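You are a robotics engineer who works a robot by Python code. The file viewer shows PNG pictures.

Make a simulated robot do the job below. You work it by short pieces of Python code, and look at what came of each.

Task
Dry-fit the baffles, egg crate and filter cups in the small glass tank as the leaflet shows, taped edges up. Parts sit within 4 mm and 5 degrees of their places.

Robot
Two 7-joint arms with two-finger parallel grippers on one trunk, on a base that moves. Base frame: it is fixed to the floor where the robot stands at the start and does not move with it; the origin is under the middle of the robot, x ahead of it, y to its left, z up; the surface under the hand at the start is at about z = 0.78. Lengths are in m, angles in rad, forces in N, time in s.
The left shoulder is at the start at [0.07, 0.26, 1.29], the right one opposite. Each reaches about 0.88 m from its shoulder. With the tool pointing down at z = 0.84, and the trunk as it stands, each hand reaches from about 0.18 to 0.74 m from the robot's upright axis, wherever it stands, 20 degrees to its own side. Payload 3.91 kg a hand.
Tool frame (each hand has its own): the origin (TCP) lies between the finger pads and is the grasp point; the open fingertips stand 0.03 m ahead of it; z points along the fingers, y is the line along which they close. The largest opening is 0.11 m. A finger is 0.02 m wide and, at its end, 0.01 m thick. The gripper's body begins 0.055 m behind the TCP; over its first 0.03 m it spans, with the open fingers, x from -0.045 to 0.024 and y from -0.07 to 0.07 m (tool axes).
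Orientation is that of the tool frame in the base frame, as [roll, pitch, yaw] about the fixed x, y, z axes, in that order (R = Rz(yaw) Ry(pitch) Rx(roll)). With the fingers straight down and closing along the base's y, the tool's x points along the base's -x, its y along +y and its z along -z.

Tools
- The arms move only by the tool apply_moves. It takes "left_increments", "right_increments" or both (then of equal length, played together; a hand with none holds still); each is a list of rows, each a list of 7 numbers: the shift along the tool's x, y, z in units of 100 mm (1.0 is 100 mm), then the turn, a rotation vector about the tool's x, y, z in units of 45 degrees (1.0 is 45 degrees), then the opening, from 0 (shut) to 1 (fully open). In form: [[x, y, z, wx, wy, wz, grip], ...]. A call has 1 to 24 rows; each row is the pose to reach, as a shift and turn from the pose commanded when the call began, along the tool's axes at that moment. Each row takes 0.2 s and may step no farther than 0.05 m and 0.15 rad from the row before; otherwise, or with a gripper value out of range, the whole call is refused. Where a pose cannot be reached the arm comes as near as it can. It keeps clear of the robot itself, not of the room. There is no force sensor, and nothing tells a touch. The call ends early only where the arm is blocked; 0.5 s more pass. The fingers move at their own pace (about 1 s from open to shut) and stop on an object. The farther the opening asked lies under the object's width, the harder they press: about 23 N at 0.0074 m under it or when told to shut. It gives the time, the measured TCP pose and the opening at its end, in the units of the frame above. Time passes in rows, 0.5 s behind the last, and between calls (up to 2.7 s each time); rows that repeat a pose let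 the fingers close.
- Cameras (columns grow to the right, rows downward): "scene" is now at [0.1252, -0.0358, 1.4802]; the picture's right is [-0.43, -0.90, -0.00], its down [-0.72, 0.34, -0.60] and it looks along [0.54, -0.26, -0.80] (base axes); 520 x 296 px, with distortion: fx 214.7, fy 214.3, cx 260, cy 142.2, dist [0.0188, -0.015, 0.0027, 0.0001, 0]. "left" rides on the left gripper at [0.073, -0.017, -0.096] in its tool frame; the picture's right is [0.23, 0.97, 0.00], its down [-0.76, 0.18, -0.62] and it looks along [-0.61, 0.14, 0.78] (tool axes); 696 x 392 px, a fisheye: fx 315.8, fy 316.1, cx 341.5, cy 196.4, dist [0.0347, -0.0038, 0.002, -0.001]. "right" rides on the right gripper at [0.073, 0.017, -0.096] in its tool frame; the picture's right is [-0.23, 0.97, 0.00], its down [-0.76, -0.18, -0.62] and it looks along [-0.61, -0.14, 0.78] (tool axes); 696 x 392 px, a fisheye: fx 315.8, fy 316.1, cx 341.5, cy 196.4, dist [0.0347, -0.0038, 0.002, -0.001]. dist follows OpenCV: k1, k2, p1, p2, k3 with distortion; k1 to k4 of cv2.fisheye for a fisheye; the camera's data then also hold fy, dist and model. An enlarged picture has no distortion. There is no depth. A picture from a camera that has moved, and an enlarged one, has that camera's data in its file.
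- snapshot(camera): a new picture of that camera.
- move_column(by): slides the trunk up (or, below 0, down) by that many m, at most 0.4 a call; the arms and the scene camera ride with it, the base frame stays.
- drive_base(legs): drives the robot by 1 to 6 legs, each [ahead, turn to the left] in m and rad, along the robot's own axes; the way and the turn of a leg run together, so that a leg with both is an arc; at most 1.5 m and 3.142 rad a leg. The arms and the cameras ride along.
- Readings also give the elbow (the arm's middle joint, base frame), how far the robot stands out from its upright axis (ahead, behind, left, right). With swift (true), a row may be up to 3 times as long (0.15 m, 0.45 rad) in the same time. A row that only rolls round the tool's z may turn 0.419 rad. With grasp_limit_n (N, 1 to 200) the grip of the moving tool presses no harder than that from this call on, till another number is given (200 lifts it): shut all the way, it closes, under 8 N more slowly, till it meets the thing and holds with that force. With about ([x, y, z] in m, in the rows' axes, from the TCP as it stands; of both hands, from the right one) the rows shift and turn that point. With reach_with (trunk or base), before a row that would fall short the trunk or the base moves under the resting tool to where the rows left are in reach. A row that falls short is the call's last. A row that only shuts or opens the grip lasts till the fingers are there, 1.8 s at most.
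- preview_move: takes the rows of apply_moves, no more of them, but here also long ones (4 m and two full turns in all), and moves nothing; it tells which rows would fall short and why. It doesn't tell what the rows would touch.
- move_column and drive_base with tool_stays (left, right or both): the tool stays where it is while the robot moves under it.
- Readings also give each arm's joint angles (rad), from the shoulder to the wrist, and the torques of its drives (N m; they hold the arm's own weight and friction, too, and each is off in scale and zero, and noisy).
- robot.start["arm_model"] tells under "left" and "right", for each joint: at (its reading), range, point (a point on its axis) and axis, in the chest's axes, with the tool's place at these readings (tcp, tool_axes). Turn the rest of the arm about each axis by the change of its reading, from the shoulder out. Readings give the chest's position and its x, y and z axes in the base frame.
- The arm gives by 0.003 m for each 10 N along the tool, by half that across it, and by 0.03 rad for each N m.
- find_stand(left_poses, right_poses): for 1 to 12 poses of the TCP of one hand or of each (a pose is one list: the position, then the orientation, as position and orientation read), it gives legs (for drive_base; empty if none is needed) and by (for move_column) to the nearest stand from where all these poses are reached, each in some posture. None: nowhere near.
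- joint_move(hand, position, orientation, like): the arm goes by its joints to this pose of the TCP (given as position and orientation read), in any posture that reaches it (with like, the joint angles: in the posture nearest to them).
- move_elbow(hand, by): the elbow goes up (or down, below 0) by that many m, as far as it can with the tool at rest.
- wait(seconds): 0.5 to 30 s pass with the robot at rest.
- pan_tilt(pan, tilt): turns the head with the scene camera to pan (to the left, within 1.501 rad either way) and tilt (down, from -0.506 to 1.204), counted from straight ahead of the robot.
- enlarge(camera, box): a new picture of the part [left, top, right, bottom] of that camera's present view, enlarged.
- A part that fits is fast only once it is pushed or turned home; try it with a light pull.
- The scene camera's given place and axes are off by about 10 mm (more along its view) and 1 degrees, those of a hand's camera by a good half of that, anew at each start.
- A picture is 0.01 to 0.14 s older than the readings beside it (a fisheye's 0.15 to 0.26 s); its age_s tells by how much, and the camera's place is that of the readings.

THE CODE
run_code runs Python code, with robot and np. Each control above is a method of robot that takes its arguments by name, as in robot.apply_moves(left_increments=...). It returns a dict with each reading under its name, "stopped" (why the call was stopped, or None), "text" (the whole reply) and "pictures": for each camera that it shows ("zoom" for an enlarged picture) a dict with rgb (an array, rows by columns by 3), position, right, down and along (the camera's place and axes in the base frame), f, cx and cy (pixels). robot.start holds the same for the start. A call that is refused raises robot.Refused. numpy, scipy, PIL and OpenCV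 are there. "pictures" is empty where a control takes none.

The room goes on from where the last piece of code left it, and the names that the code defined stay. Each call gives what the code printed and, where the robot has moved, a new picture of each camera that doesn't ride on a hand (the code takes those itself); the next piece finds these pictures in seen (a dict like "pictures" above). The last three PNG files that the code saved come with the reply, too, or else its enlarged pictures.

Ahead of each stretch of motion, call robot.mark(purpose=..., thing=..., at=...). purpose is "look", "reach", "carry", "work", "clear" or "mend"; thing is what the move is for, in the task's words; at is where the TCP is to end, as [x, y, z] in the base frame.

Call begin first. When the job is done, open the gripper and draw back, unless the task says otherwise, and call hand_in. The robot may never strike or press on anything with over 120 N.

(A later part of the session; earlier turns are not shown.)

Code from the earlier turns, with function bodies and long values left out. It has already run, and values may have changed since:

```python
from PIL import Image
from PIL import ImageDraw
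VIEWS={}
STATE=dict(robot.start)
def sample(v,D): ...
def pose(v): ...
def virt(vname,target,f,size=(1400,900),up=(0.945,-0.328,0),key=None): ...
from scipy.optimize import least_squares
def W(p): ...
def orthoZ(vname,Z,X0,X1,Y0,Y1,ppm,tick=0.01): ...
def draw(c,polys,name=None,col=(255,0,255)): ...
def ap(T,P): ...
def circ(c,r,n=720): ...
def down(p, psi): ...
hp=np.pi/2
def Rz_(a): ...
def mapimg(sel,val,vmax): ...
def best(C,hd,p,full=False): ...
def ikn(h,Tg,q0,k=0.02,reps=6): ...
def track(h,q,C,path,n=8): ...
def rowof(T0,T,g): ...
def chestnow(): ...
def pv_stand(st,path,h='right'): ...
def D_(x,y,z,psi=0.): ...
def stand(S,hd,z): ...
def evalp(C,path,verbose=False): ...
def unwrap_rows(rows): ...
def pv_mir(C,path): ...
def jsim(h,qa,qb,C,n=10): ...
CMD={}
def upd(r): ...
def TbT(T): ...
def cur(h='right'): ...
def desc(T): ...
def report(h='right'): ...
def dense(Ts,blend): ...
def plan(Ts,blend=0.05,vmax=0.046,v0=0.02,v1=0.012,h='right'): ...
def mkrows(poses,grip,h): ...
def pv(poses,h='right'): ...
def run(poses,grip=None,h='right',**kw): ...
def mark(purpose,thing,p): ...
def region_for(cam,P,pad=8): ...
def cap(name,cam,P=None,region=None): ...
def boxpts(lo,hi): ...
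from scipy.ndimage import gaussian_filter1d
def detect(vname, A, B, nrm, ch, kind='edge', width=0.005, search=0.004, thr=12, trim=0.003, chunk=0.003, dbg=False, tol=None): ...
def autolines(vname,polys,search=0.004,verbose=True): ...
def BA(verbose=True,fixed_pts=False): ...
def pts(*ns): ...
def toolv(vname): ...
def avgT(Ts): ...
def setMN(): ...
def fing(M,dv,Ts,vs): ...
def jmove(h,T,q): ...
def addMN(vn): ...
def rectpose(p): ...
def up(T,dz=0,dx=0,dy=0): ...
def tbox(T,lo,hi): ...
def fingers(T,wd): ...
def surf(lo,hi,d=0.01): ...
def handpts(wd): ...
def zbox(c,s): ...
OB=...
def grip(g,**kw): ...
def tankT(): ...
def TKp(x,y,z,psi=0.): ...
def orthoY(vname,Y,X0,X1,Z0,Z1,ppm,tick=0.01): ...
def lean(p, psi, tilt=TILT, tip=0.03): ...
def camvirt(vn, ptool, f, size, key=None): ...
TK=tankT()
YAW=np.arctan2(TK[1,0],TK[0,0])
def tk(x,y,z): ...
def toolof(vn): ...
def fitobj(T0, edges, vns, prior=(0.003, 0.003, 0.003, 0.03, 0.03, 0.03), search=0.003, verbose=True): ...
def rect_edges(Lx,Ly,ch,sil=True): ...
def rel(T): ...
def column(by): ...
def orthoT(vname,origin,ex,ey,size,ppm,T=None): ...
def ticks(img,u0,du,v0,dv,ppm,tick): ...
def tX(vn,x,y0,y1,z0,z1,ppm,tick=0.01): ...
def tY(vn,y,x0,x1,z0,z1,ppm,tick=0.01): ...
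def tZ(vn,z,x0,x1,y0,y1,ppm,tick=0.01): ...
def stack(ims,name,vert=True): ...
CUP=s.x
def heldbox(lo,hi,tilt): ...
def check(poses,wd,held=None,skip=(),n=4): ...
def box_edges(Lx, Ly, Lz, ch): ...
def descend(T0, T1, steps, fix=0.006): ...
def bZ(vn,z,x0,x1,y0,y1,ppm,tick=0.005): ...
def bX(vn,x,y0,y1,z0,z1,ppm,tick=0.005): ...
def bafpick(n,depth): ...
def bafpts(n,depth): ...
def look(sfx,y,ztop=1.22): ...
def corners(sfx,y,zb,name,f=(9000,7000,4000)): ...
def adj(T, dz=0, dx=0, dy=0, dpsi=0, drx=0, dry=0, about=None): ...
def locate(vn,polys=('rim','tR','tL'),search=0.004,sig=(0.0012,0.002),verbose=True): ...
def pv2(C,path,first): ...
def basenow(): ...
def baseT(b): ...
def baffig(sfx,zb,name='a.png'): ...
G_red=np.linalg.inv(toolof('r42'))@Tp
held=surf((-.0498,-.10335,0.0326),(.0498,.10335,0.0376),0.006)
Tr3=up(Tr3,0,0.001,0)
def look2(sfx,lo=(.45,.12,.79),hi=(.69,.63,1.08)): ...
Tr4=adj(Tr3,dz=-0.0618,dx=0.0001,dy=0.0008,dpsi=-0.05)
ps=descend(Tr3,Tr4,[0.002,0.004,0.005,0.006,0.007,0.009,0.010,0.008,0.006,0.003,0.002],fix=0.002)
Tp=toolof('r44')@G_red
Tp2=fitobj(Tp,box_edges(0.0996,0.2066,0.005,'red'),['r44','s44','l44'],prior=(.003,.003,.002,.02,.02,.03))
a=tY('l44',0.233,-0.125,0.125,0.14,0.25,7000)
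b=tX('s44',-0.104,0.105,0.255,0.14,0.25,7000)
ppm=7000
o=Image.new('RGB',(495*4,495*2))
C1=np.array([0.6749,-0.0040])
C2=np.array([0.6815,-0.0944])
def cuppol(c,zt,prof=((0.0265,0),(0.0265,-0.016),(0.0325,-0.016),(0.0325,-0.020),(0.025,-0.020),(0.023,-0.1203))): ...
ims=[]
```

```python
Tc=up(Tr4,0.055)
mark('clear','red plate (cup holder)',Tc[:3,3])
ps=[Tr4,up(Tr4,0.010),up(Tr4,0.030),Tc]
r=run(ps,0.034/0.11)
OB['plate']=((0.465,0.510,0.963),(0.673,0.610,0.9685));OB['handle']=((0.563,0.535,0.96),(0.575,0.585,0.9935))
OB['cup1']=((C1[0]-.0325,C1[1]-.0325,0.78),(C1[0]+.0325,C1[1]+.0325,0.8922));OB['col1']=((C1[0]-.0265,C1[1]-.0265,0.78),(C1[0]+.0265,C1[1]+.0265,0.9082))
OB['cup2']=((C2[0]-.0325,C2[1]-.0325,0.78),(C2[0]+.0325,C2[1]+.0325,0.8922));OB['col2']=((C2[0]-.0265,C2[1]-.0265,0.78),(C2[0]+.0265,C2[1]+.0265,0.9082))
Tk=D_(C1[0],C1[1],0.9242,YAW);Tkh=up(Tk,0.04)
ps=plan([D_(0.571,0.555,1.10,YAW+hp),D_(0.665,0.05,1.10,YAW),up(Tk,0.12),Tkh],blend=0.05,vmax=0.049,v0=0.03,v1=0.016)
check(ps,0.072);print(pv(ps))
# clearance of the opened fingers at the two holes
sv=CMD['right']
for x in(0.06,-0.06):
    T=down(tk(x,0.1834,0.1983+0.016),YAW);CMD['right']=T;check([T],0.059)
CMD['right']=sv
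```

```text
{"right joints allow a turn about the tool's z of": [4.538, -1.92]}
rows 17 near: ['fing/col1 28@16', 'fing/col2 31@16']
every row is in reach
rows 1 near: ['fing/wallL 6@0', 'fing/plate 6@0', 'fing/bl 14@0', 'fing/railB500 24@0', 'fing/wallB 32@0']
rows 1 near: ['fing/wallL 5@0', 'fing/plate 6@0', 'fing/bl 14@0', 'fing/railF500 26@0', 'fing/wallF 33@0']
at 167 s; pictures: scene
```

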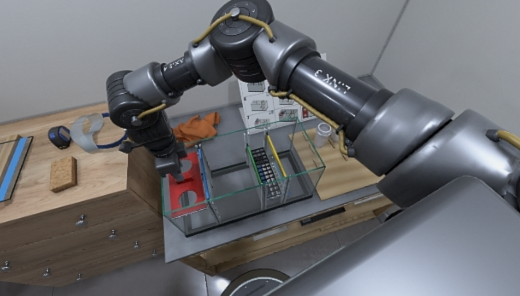

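```python
mark('reach','filter cup',Tk[:3,3])
gs=np.interp(np.arange(len(ps)),[0,2,9],[0.034,0.034,0.072])/0.11
r=run(ps,list(gs));report()
upd(robot.wait(seconds=0.5))
cap('r45','right',region=(0,0,696,392));cap('s45','scene',boxpts((.43,-.33,.79),(.72,.63,1.04)));cap('l45','left',boxpts((.45,-.13,.79),(.72,.63,1.04)))
locate('r45',('rim','board','tR','tL'));locate('s45',('rim','board','tR','tL'));locate('l45')
print('tool by camera',desc(toolof('r45')))
def ringfit(vn,c,z,r_in=0.0225,r_out=0.0265,search=0.004):
    # centre of the collar's bright top ring in the plane z
    c=np.array(c,float);v=VIEWS[vn];T=pose(v)
    for it in range(3):
        a=np.linspace(0,2*np.pi,90,endpoint=False);w=np.arange(r_in-search,r_out+search,0.0001)
        P=np.stack([c[0]+np.cos(a)[:,None]*w,c[1]+np.sin(a)[:,None]*w,np.full((len(a),len(w)),z)],-1)
        I=sample(v,(W(P)-T[:3,3])@T[:3,:3]).astype(float).mean(-1);G=gaussian_filter1d(I,3,axis=1,order=1)
        k=int(round((r_out-r_in)/0.0001));S=np.minimum(G[:,:-k],-G[:,k:])+0.3*(G[:,:-k]-G[:,k:]);i=S.argmax(1);ok=S.max(1)>0.8
        rr=w[i]+(r_out-r_in)/2;A=np.c_[np.cos(a),np.sin(a),np.ones_like(a)]
        s=least_squares(lambda x:(A@x-rr)[ok],[0,0,(r_in+r_out)/2],loss='cauchy',f_scale=0.0003);c=c+s.x[:2]
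    return c,s.x[2],int((np.abs(s.fun)<0.0005).sum())
for vn in('r45','s45','l45'):
    print(vn,ringfit(vn,C1,0.9082),ringfit(vn,C2,0.9082))
ims=[Image.fromarray(draw(virt(vn,W([*C1,0.91]),f,(660,700),up=(0,0,1)),cuppol(C1,0.9082)[:3])) for vn,f in(('r45',700),('s45',3500),('l45',4000))]
stack(ims,'a.png',False)
```

```text
{"right joints allow a turn about the tool's z of": [4.363, -2.094]}
meas xyz [ 0.6745 -0.0031  0.9641] psi -0.18 tilt(zx,zy) 0.11 -0.03 deg width 0.0724
cmd  xyz [ 0.6749 -0.004   0.9642] psi -0.20 tilt(zx,zy) 0.00 0.00 deg
q [ 1.459  0.888 -2.128  1.148 -0.946  0.18  -1.075] elbow [ 0.472 -0.03   1.359] chest [0.0705 0.45   1.4031] 8.78 clear [0.114 0.459 0.159 0.438] t 170.3
tau [18.91, 3.13, 4.12, -1.91, 0.46, -0.15, 0.31]
r45 10 lines; dv [ 0.3  0.8  1.1 -0.5  0.6 -0.3] max res 1.2
s45 11 lines; dv [0.2 0.2 0.2 0.1 0.2 0.1] max res 0.4
l45 6 lines; dv [-0.1  0.1  1.4  1.3  0.2  0.4] max res 1.7
tool by camera xyz [ 0.6742 -0.0033  0.9641] psi -0.08 tilt(zx,zy) 0.17 -0.01 deg
r45 (array([ 0.6748, -0.0038]), np.float64(0.024490488292441773), 64) (array([ 0.6814, -0.0945]), np.float64(0.024497211032587184), 79)
s45 (array([ 0.6751, -0.0043]), np.float64(0.024413161946954268), 47) (array([ 0.6817, -0.0946]), np.float64(0.024430055276115283), 51)
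l45 (array([ 0.6751, -0.005 ]), np.float64(0.024543283211696982), 61) (array([ 0.6819, -0.0958]), np.float64(0.02461120210748467), 37)
at 171 s; pictures: scene, a.png
```

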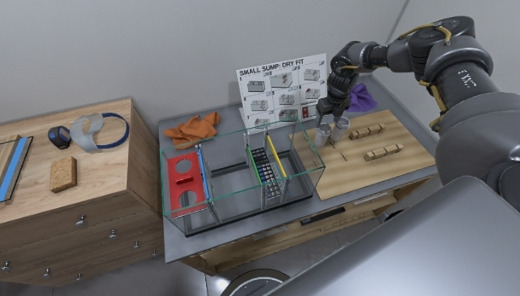

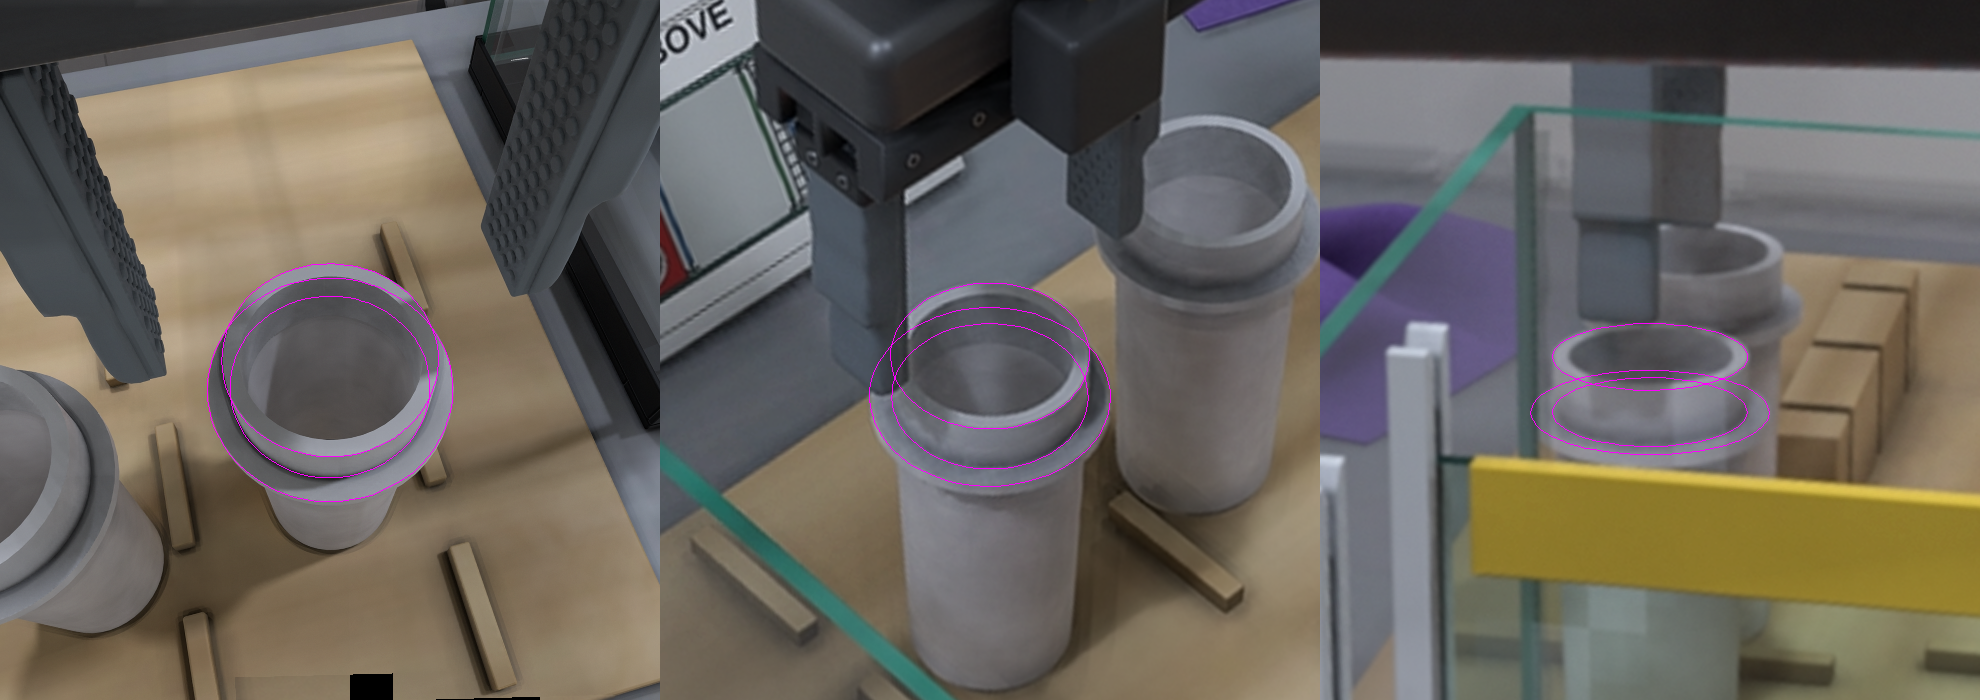

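```python
CMD['right']=D_(0.6743,-0.0034,0.9642,YAW)
Tk=D_(0.6748,-0.0039,0.9240,YAW)
ps=descend(CMD['right'],Tk,[0.011,0.015,0.010,0.004],fix=0.015)
r=run(ps);report()
grip(0.0,grasp_limit_n=14)
mark('carry','filter cup',tk(0.06,0.1834,0.1983+0.016))
r=run([up(Tk,0.004),up(Tk,0.015)]);report()
upd(robot.wait(seconds=0.5))
cap('r46','right',region=(0,0,696,392));cap('s46','scene',boxpts((.43,-.33,.79),(.72,.63,1.04)))
locate('r46',('rim','board','tR','tL'));locate('s46',('rim','board','tR','tL'))
print('tool by camera',desc(toolof('r46')))
for vn in('r46','s46'): print(vn,ringfit(vn,C1,0.9232))
ims=[Image.fromarray(draw(virt(vn,W([*C1,z]),f,(800,800),up=(0,0,1)),cuppol(C1,0.9232))) for vn,f,z in(('r46',900,0.91),('s46',4000,0.87))]
stack(ims,'a.png',False)
```

```text
{"right joints allow a turn about the tool's z of": [4.712, -2.094]}
meas xyz [ 0.6768 -0.0034  0.9242] psi -0.18 tilt(zx,zy) 0.23 -0.03 deg width 0.0724
cmd  xyz [ 0.6748 -0.0039  0.924 ] psi -0.20 tilt(zx,zy) 0.00 0.00 deg
q [ 1.358  0.834 -2.124  1.038 -0.869  0.206 -1.094] elbow [ 0.481 -0.015  1.33 ] chest [0.0703 0.45   1.4031] 8.79 clear [0.098 0.475 0.159 0.442] t 172.0
tau [19.29, 5.18, 3.2, -2.0, 0.4, -0.23, 0.29]
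{"right joints allow a turn about the tool's z of": [4.712, -2.094]}
width 0.0513
{"right joints allow a turn about the tool's z of": [4.538, -2.094]}
meas xyz [ 0.6743 -0.0036  0.9383] psi -0.07 tilt(zx,zy) 0.23 -0.03 deg width 0.0512
cmd  xyz [ 0.6748 -0.0039  0.939 ] psi -0.20 tilt(zx,zy) 0.00 0.00 deg
q [ 1.395  0.857 -2.119  1.082 -0.901  0.192 -1.091] elbow [ 0.481 -0.023  1.342] chest [0.0699 0.45   1.403 ] 8.79 clear [0.103 0.468 0.159 0.447] t 174.1
tau [19.4, 3.9, 3.86, -2.29, 0.35, -0.04, 0.26]
r46 9 lines; dv [-1.1  1.   0.3 -0.7 -1.5  0.3] max res 1.6
s46 11 lines; dv [0.1 0.1 0.3 0.1 0.3 0.2] max res 0.5
tool by camera xyz [ 0.6751 -0.0037  0.939 ] psi -0.09 tilt(zx,zy) 0.17 0.00 deg
r46 (array([ 0.6767, -0.0048]), np.float64(0.02639374266186115), 42)
s46 (array([ 0.6745, -0.0039]), np.float64(0.02411134195673369), 30)
at 175 s; pictures: scene, a.png
```

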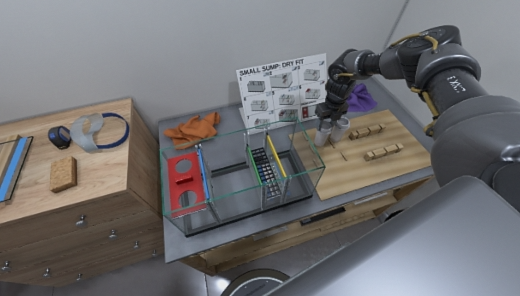

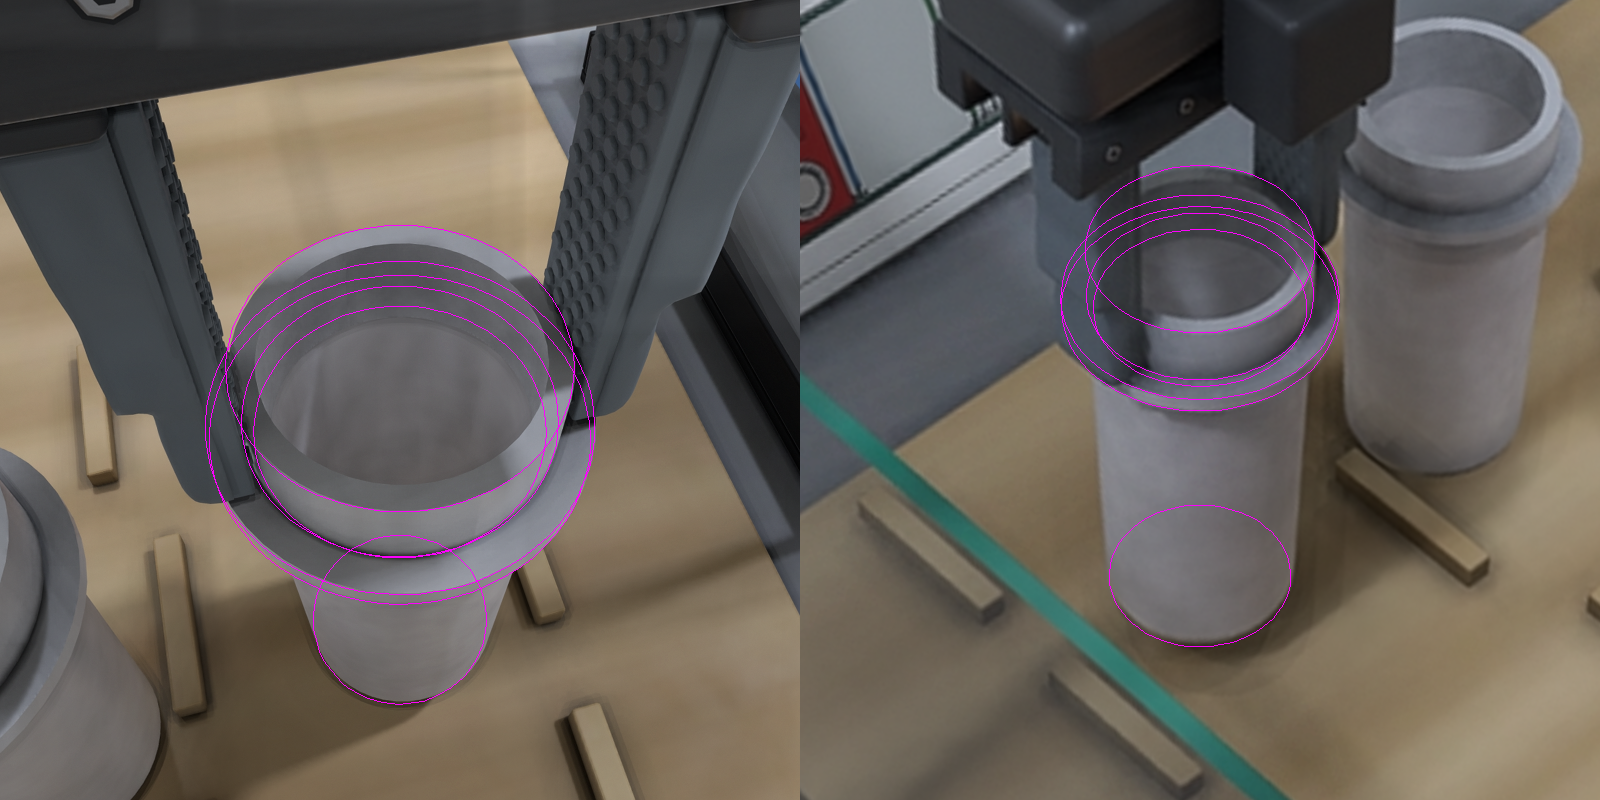

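```python
OB.pop('cup1');OB.pop('col1')
heldcup=np.vstack([circ((0,0,z),r_,40) for z,r_ in[(0.016,0.0265),(0.032,0.0325),(0.036,0.0325)]+[(z,0.025) for z in np.linspace(0.04,0.136,17)]])
Tk3=up(down(tk(0.06,0.1834,0.1783+0.008+0.1361),YAW),0,0.0005,0.0)
ps=plan([D_(0.668,0.0,1.19,YAW),up(Tk3,0.075),Tk3],blend=0.05,vmax=0.046,v0=0.02,v1=0.014)
check(ps,0.052,heldcup);t=pv(ps);print(t);print(desc(Tk3))
```

```text
rows 21 near: ['held/plate 8@20', 'held/wallB 18@18', 'held/wallL 27@19', 'fing/col2 28@0', 'held/handle 30@19', 'held/cup2 30@0', 'fing/cup2 30@0', 'held/col2 32@0', 'held/bl 33@19', 'held/wallR 34@9']
every row is in reach
xyz [0.6295 0.5597 1.1128] psi -0.20 tilt(zx,zy) 0.00 0.00 deg
at 175 s; pictures: scene
```

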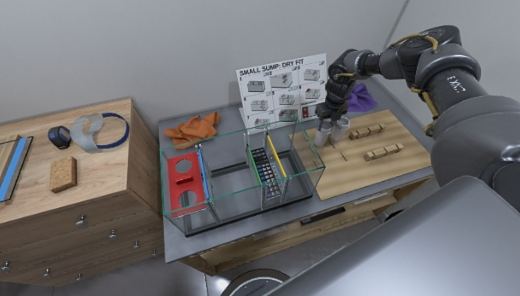

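```python
r=run(ps);report()
upd(robot.wait(seconds=0.5))
look2('47',hi=(.69,.63,1.13))
def cupfig(sfx,x,ztop,name='a.png',zc=0.21,fs=(4200,2600,900)):
    c=tk(x,0.1834,ztop);pol=[W(circ((c[0],c[1],c[2]+dz),r,73)) for r,dz in((0.0265,0),(0.0325,-0.016),(0.0325,-0.020),(0.025,-0.06),(0.025,-0.11))]+[W(circ(tk(x,0.1834,0.1783),0.0275,73))]
    stack([Image.fromarray(draw(virt(k+sfx,W(tk(x,0.1834,zc)),f,(660,900),up=(0,0,1)),pol)) for k,f in zip('slr',fs)],name,False)
cupfig('47',0.06,0.1783+0.008+0.1202,zc=0.235)
T=toolof('r47');print(rel(T),ap(np.linalg.inv(TK),ap(T,[0,0,0.13])))
```

```text
{"right joints allow a turn about the tool's z of": [3.142, -3.316]}
meas xyz [0.6276 0.5612 1.1115] psi -0.07 tilt(zx,zy) 0.23 -0.03 deg width 0.0512
cmd  xyz [0.6295 0.5597 1.1128] psi -0.20 tilt(zx,zy) 0.00 0.00 deg
q [ 1.751 -0.183 -2.061  1.145 -1.155  0.37  -0.054] elbow [0.523 0.352 1.449] chest [0.0697 0.4496 1.3996] 8.79 clear [0.185 0.693 0.153 0.218] t 179.5
tau [23.62, 3.41, 4.31, -3.42, 0.31, 0.02, 0.3]
s47 9 lines; dv [0.4 0.2 0.  0.3 0.  0.1] max res 0.4
l47 6 lines; dv [-0.1  0.3  1.5  1.8  0.4  0.6] max res 0.3
r47 7 lines; dv [ 1.5  0.8  1.1  0.1 -1.7 -0.5] max res 1.0
tool by camera xyz [0.629  0.5595 1.113 ] psi -0.09 tilt(zx,zy) 0.15 0.09 deg
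tank xyz mm [ 60.  183.3 322.2] rpy deg [-179.91   -0.15    0.11] [0.0603 0.1835 0.1922]
at 180 s; pictures: scene, a.png
```

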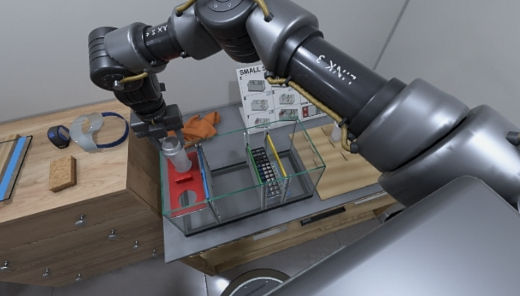

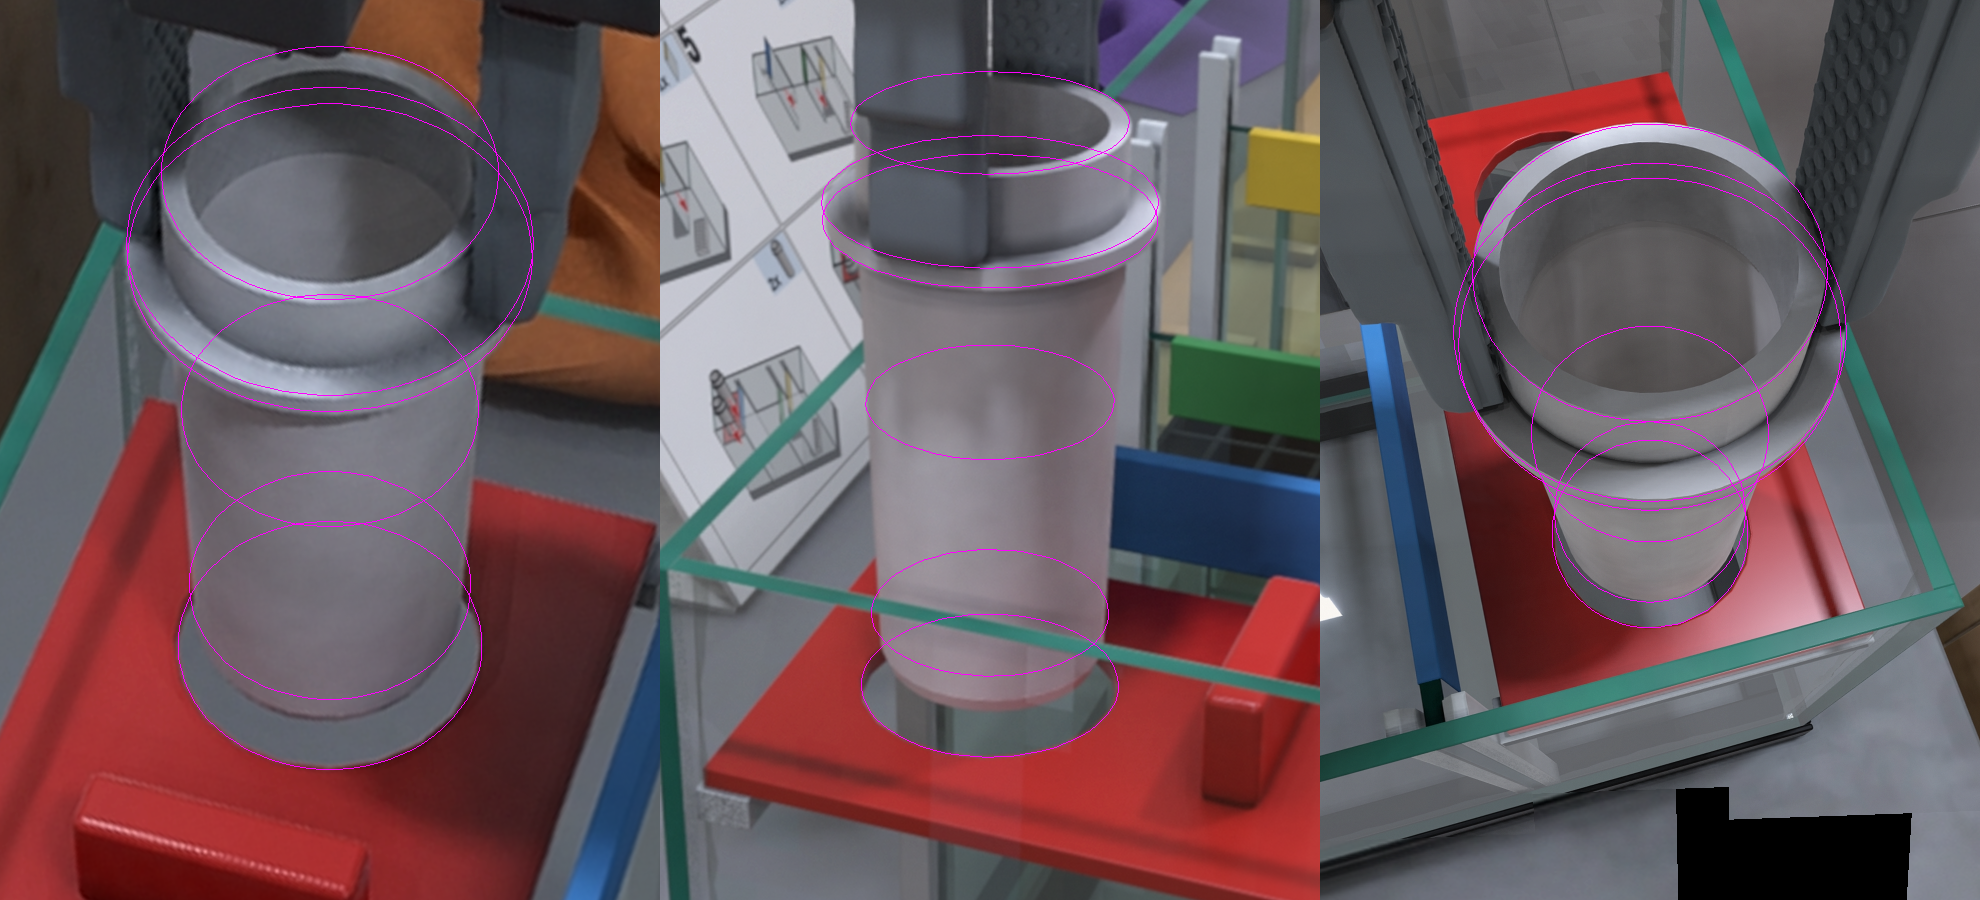

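```python
Tk4=adj(Tk3,dz=1.0044-Tk3[2,3],dx=0.0,dy=0.0)
ps=descend(Tk3,Tk4,[0.006,0.010,0.015,0.018,0.018,0.015,0.011,0.008,0.005,0.0025],fix=0.01)
check(ps,0.052);print(pv(ps))
r=run(ps);report()
upd(robot.wait(seconds=0.5))
look2('48',hi=(.69,.63,1.05))
cupfig('48',0.06,0.1983+0.0004,zc=0.17,fs=(4200,2600,800))
T=toolof('r48');print(rel(T))
```

```text
rows 10 near: ['fing/plate 6@9', 'fing/wallL 9@6', 'fing/bl 17@9', 'fing/railB500 25@9', 'fing/wallB 31@6']
every row is in reach
{"right joints allow a turn about the tool's z of": [3.491, -3.142]}
meas xyz [0.6289 0.5598 1.0051] psi -0.07 tilt(zx,zy) 0.23 -0.03 deg width 0.0512
cmd  xyz [0.6295 0.5597 1.0044] psi -0.20 tilt(zx,zy) 0.00 0.00 deg
q [ 1.541 -0.237 -2.169  0.97  -1.049  0.291 -0.12 ] elbow [0.518 0.367 1.372] chest [0.0693 0.4495 1.3996] 8.79 clear [0.081 0.693 0.158 0.164] t 182.3
tau [21.57, 0.71, 2.93, -1.83, 0.21, -0.12, 0.36]
s48 9 lines; dv [0.  0.3 0.2 0.2 0.3 0.1] max res 0.5
l48 6 lines; dv [ 0.7 -0.3  0.5  0.8  0.5 -0.4] max res 0.3
r48 7 lines; dv [ 0.1  0.8 -0.5 -0.6  0.   0.8] max res 0.4
tool by camera xyz [0.629  0.56   1.0051] psi -0.04 tilt(zx,zy) 0.16 -0.04 deg
tank xyz mm [ 60.  183.8 214.2] rpy deg [179.96  -0.16   0.16]
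at 183 s; pictures: scene, a.png
```

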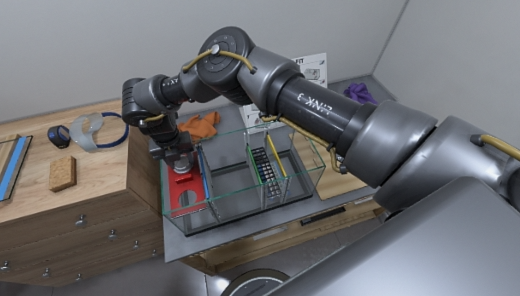

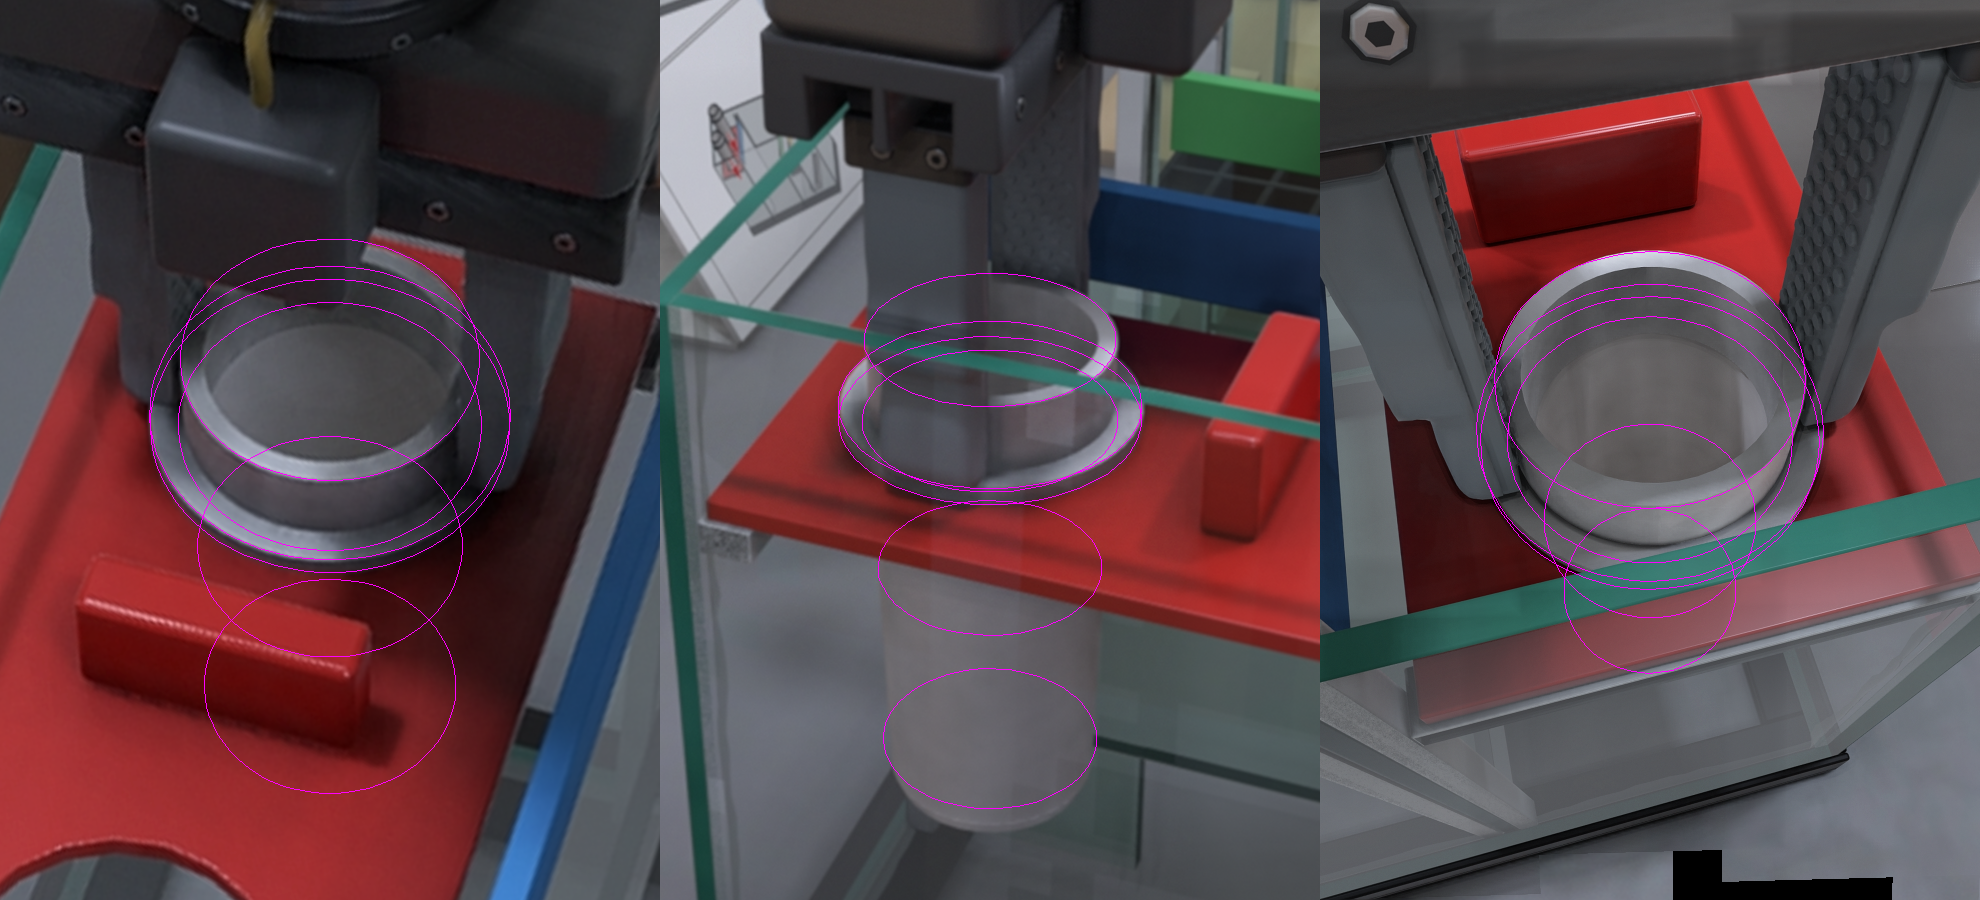

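```python
Tc=up(Tk4,0.055)
mark('clear','filter cup',Tc[:3,3])
ps=[Tk4,up(Tk4,0.008),up(Tk4,0.026),Tc]
r=run(ps,0.059/0.11);print(STATE['right_width'])
p=tk(0.06,0.1834,0)
OB['cupA']=((p[0]-.0265,p[1]-.0265,0.96),(p[0]+.0265,p[1]+.0265,0.9892))
Tk=D_(0.6815,-0.0945,0.9240,YAW);Tkh=up(Tk,0.04)
ps=plan([D_(0.63,0.555,1.10,YAW),D_(0.672,0.02,1.10,YAW),up(Tk,0.11),Tkh],blend=0.05,vmax=0.049,v0=0.03,v1=0.016)
check(ps,0.072);print(pv(ps))
```

```text
{"right joints allow a turn about the tool's z of": [3.316, -3.142]}
0.0592
rows 18 near: ['fing/wallL 18@0', 'fing/col2 27@17']
every row is in reach
at 184 s; pictures: scene
```

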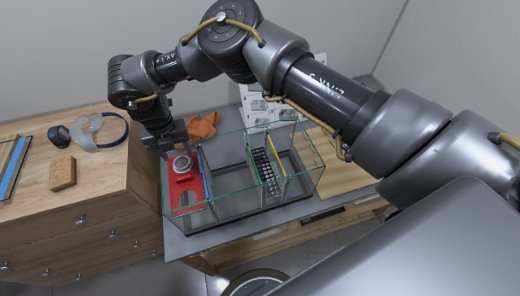

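```python
mark('reach','filter cup',Tk[:3,3])
gs=np.interp(np.arange(len(ps)),[0,2,4],[0.059,0.059,0.072])/0.11
r=run(ps,list(gs));report()
upd(robot.wait(seconds=0.5))
cap('r49','right',region=(0,0,696,392));cap('s49','scene',boxpts((.43,-.33,.79),(.72,.63,1.04)))
locate('r49',('rim','board','tR','tL'));locate('s49',('rim','board','tR','tL'))
print('tool by camera',desc(toolof('r49')))
for vn in('r49','s49'): print(vn,ringfit(vn,C2,0.9082))
ims=[Image.fromarray(draw(virt(vn,W([*C2,0.91]),f,(660,700),up=(0,0,1)),cuppol(C2,0.9082)[:3])) for vn,f in(('r49',700),('s49',3500))]
stack(ims,'a.png',False)
```

```text
{"right joints allow a turn about the tool's z of": [5.061, -1.92]}
meas xyz [ 0.6819 -0.0934  0.9647] psi -0.18 tilt(zx,zy) -0.29 -0.03 deg width 0.0724
cmd  xyz [ 0.6815 -0.0945  0.964 ] psi -0.20 tilt(zx,zy) 0.00 0.00 deg
q [ 1.431  0.887 -2.192  0.824 -0.939  0.396 -1.318] elbow [ 0.475 -0.032  1.341] chest [0.0704 0.4477 1.3942] 8.78 clear [0.199 0.407 0.159 0.374] t 188.5
tau [19.18, 3.76, 3.29, -3.38, 0.47, -0.18, 0.3]
r49 10 lines; dv [-0.5  0.7 -0.2  1.6 -0.7  0.1] max res 1.6
s49 11 lines; dv [ 0.3  0.   0.1 -0.1  0.  -0.1] max res 0.4
tool by camera xyz [ 0.6808 -0.0938  0.9651] psi -0.10 tilt(zx,zy) -0.08 -0.08 deg
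r49 (array([ 0.681 , -0.0941]), np.float64(0.024503558262050962), 77)
s49 (array([ 0.6818, -0.0947]), np.float64(0.024438536299082755), 62)
at 189 s; pictures: scene, a.png
```

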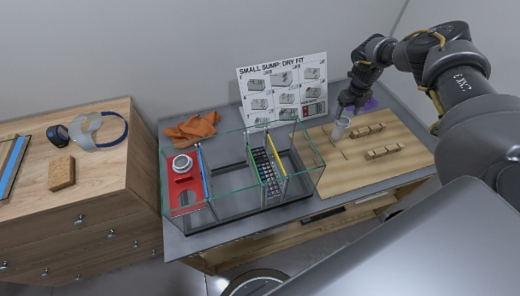

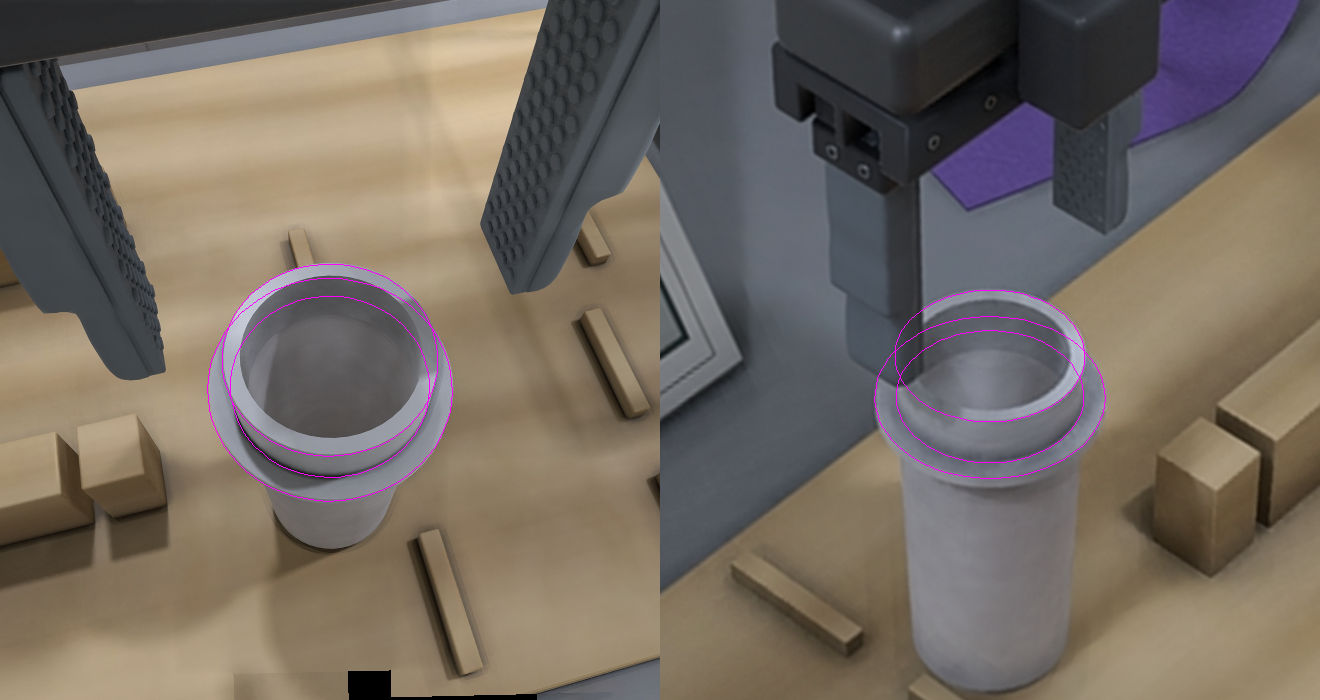

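```python
Tk=D_(0.6816,-0.0947,0.9236,YAW)
ps=descend(CMD['right'],Tk,[0.011,0.015,0.010,0.004],fix=0.015)
r=run(ps);report()
grip(0.0,grasp_limit_n=14)
assert 0.0495<STATE['right_width']<0.0535
OB.pop('cup2');OB.pop('col2')
Tk3=up(down(tk(-0.06,0.1834,0.1783+0.008+0.1361),YAW),0,0.0005,-0.0002)
ps=plan([up(Tk,0.06),D_(0.655,-0.045,1.19,YAW),up(Tk3,0.075),Tk3],blend=0.05,vmax=0.047,v0=0.012,v1=0.014)
check(ps,0.052,heldcup);t=pv(ps);print(t)
if t.startswith('every row') and len(ps)<=24:
    mark('carry','filter cup',tk(-0.06,0.1834,0.1983+0.016))
    r=run(ps);report()
    upd(robot.wait(seconds=0.5))
    look2('50',hi=(.69,.63,1.13))
    cupfig('50',-0.06,0.1783+0.008+0.1202,zc=0.235,fs=(3800,2500,900))
    T=toolof('r50');print(rel(T),ap(np.linalg.inv(TK),ap(T,[0,0,0.13])))
```

```text
{"right joints allow a turn about the tool's z of": [4.712, -1.92]}
meas xyz [ 0.682  -0.0945  0.9245] psi -0.18 tilt(zx,zy) -0.17 -0.03 deg width 0.0724
cmd  xyz [ 0.6816 -0.0947  0.9236] psi -0.20 tilt(zx,zy) 0.00 0.00 deg
q [ 1.309  0.813 -2.197  0.674 -0.855  0.466 -1.318] elbow [ 0.481 -0.009  1.305] chest [0.0701 0.4479 1.3942] 8.79 clear [0.19  0.407 0.159 0.369] t 190.1
tau [19.7, 6.64, 2.4, -4.04, 0.39, -0.19, 0.26]
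{"right joints allow a turn about the tool's z of": [4.712, -1.92]}
width 0.0515
rows 23 near: ['held/plate 8@22', 'held/wallF 21@21', 'held/wallL 27@21', 'held/handle 28@21', 'held/bl 33@21', 'held/wallR 34@11']
every row is in reach
{"right joints allow a turn about the tool's z of": [2.618, -3.491]}
meas xyz [0.5094 0.5598 1.1118] psi -0.07 tilt(zx,zy) -0.17 -0.03 deg width 0.0515
cmd  xyz [0.5095 0.5599 1.1128] psi -0.20 tilt(zx,zy) 0.00 0.00 deg
q [ 1.791 -0.138 -1.936  1.651 -1.161  0.188  0.372] elbow [0.528 0.337 1.464] chest [0.0711 0.4506 1.3934] 8.79 clear [0.184 0.695 0.153 0.263] t 196.9
tau [19.68, 3.89, 5.19, -1.53, 0.38, -0.23, 0.3]
s50 10 lines; dv [ 0.   0.2 -0.1  0.4  0.4 -0.1] max res 1.4
l50 3 lines; dv [ 1.4 -3.7  0.  -6.5 -0.9 -1.6] max res 0.6
r50 7 lines; dv [ 0.5  0.3  0.5 -0.2 -1.9  1. ] max res 0.8
tool by camera xyz [0.5081 0.5588 1.1122] psi -0.08 tilt(zx,zy) -0.19 -0.08 deg
tank xyz mm [-60.9 182.2 321.3] rpy deg [179.92   0.19   0.13] [-0.0614  0.182   0.1913]
at 197 s; pictures: scene, a.png
```

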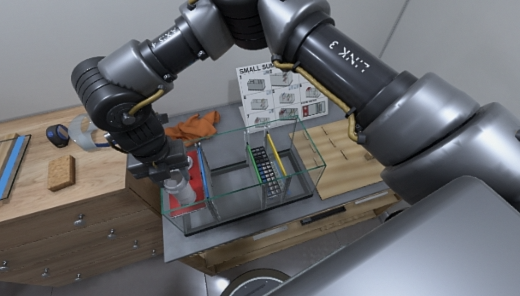

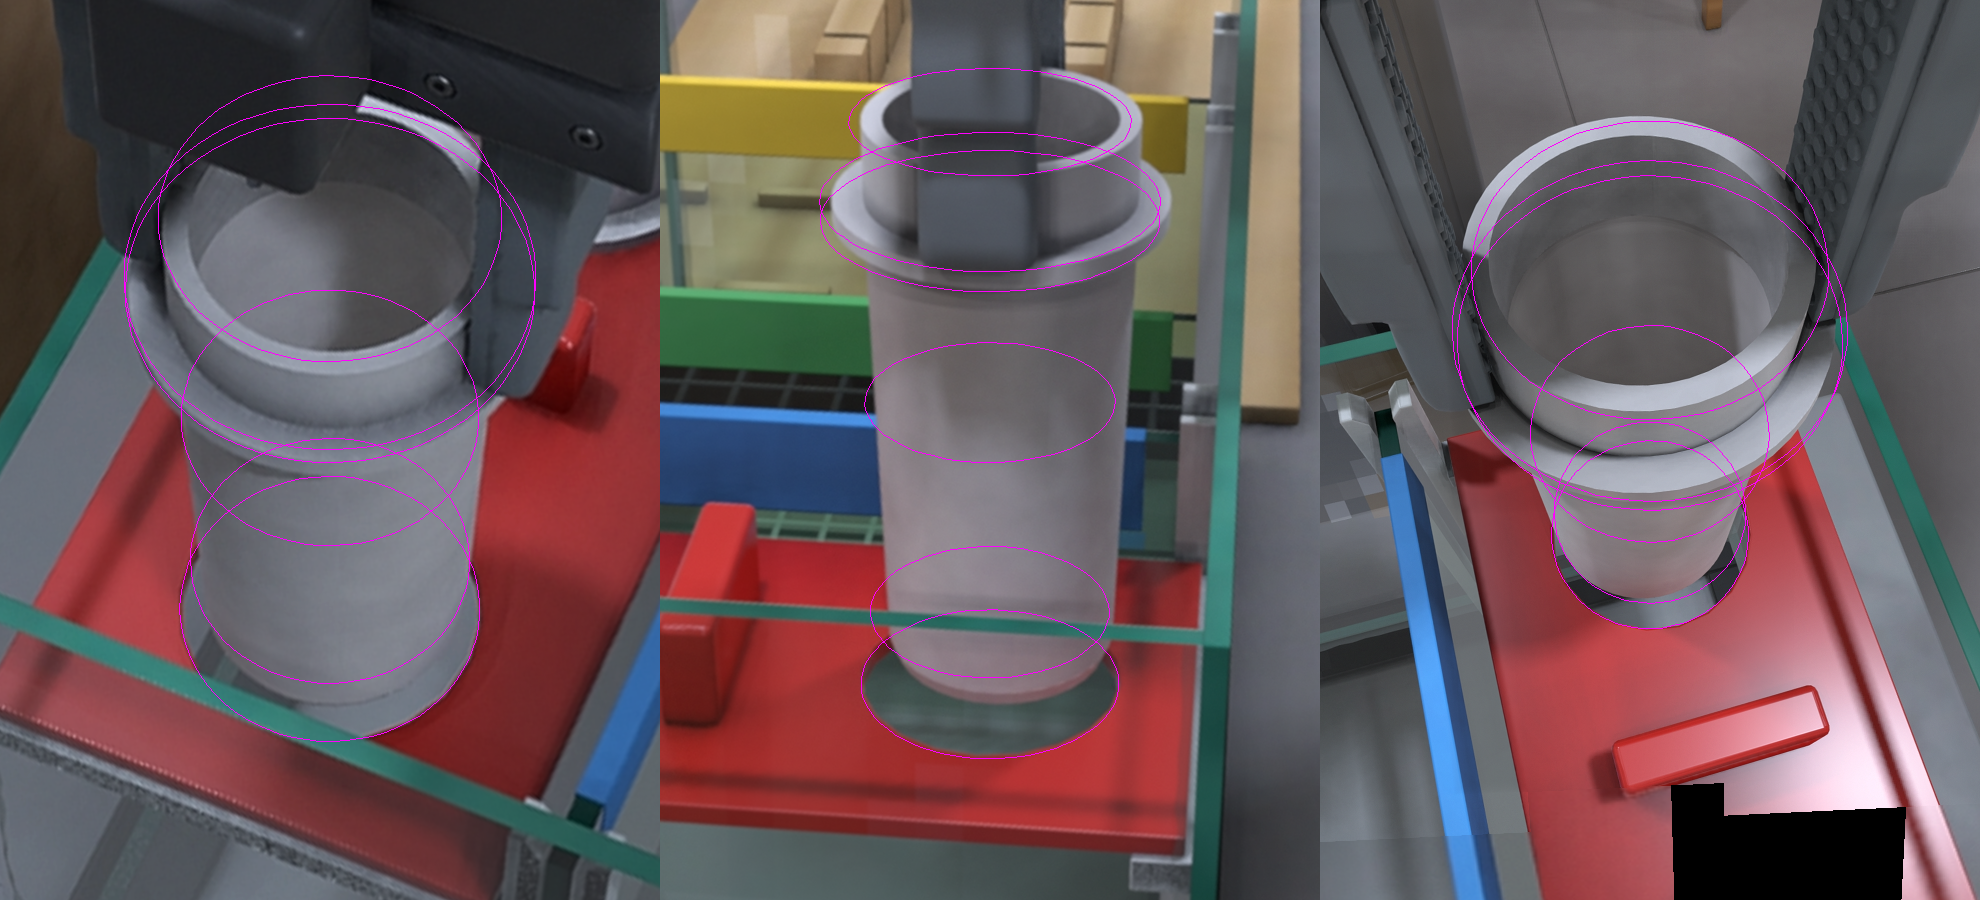

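```python
Tk4=adj(Tk3,dz=1.0048-Tk3[2,3],dx=0.0016,dy=0.0008)
ps=descend(Tk3,Tk4,[0.005,0.010,0.015,0.018,0.018,0.015,0.011,0.008,0.005,0.0025],fix=0.005)
check(ps,0.052);print(pv(ps))
r=run(ps);report()
upd(robot.wait(seconds=0.5))
look2('51',hi=(.69,.63,1.05))
cupfig('51',-0.06,0.1983+0.0004,zc=0.17,fs=(3800,2500,800))
T=toolof('r51');print(rel(T))
```

```text
rows 10 near: ['fing/plate 6@9', 'fing/wallL 8@6', 'fing/bl 18@9', 'fing/railF500 29@9', 'fing/wallF 35@6']
every row is in reach
{"right joints allow a turn about the tool's z of": [2.793, -3.491]}
meas xyz [0.5096 0.5613 1.0048] psi -0.07 tilt(zx,zy) -0.29 -0.03 deg width 0.0515
cmd  xyz [0.5111 0.5607 1.0048] psi -0.20 tilt(zx,zy) 0.00 0.00 deg
q [ 1.59  -0.188 -2.084  1.504 -1.056  0.056  0.286] elbow [0.527 0.358 1.384] chest [0.0711 0.4505 1.3929] 8.79 clear [0.081 0.694 0.158 0.213] t 199.7
tau [20.02, 1.32, 4.75, -1.48, 0.4, -0.19, 0.23]
s51 10 lines; dv [-0.2  0.3  0.2  0.3  0.8  0.1] max res 1.2
l51 3 lines; dv [ 1.5 -3.8  0.  -6.5 -0.9 -1.9] max res 0.6
r51 6 lines; dv [ 0.3  0.6 -0.2  1.3 -1.1 -0.8] max res 0.6
tool by camera xyz [0.5098 0.5602 1.005 ] psi -0.10 tilt(zx,zy) -0.16 -0.08 deg
tank xyz mm [-59.2 183.6 214.1] rpy deg [179.92   0.16   0.11]
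at 200 s; pictures: scene, a.png
```

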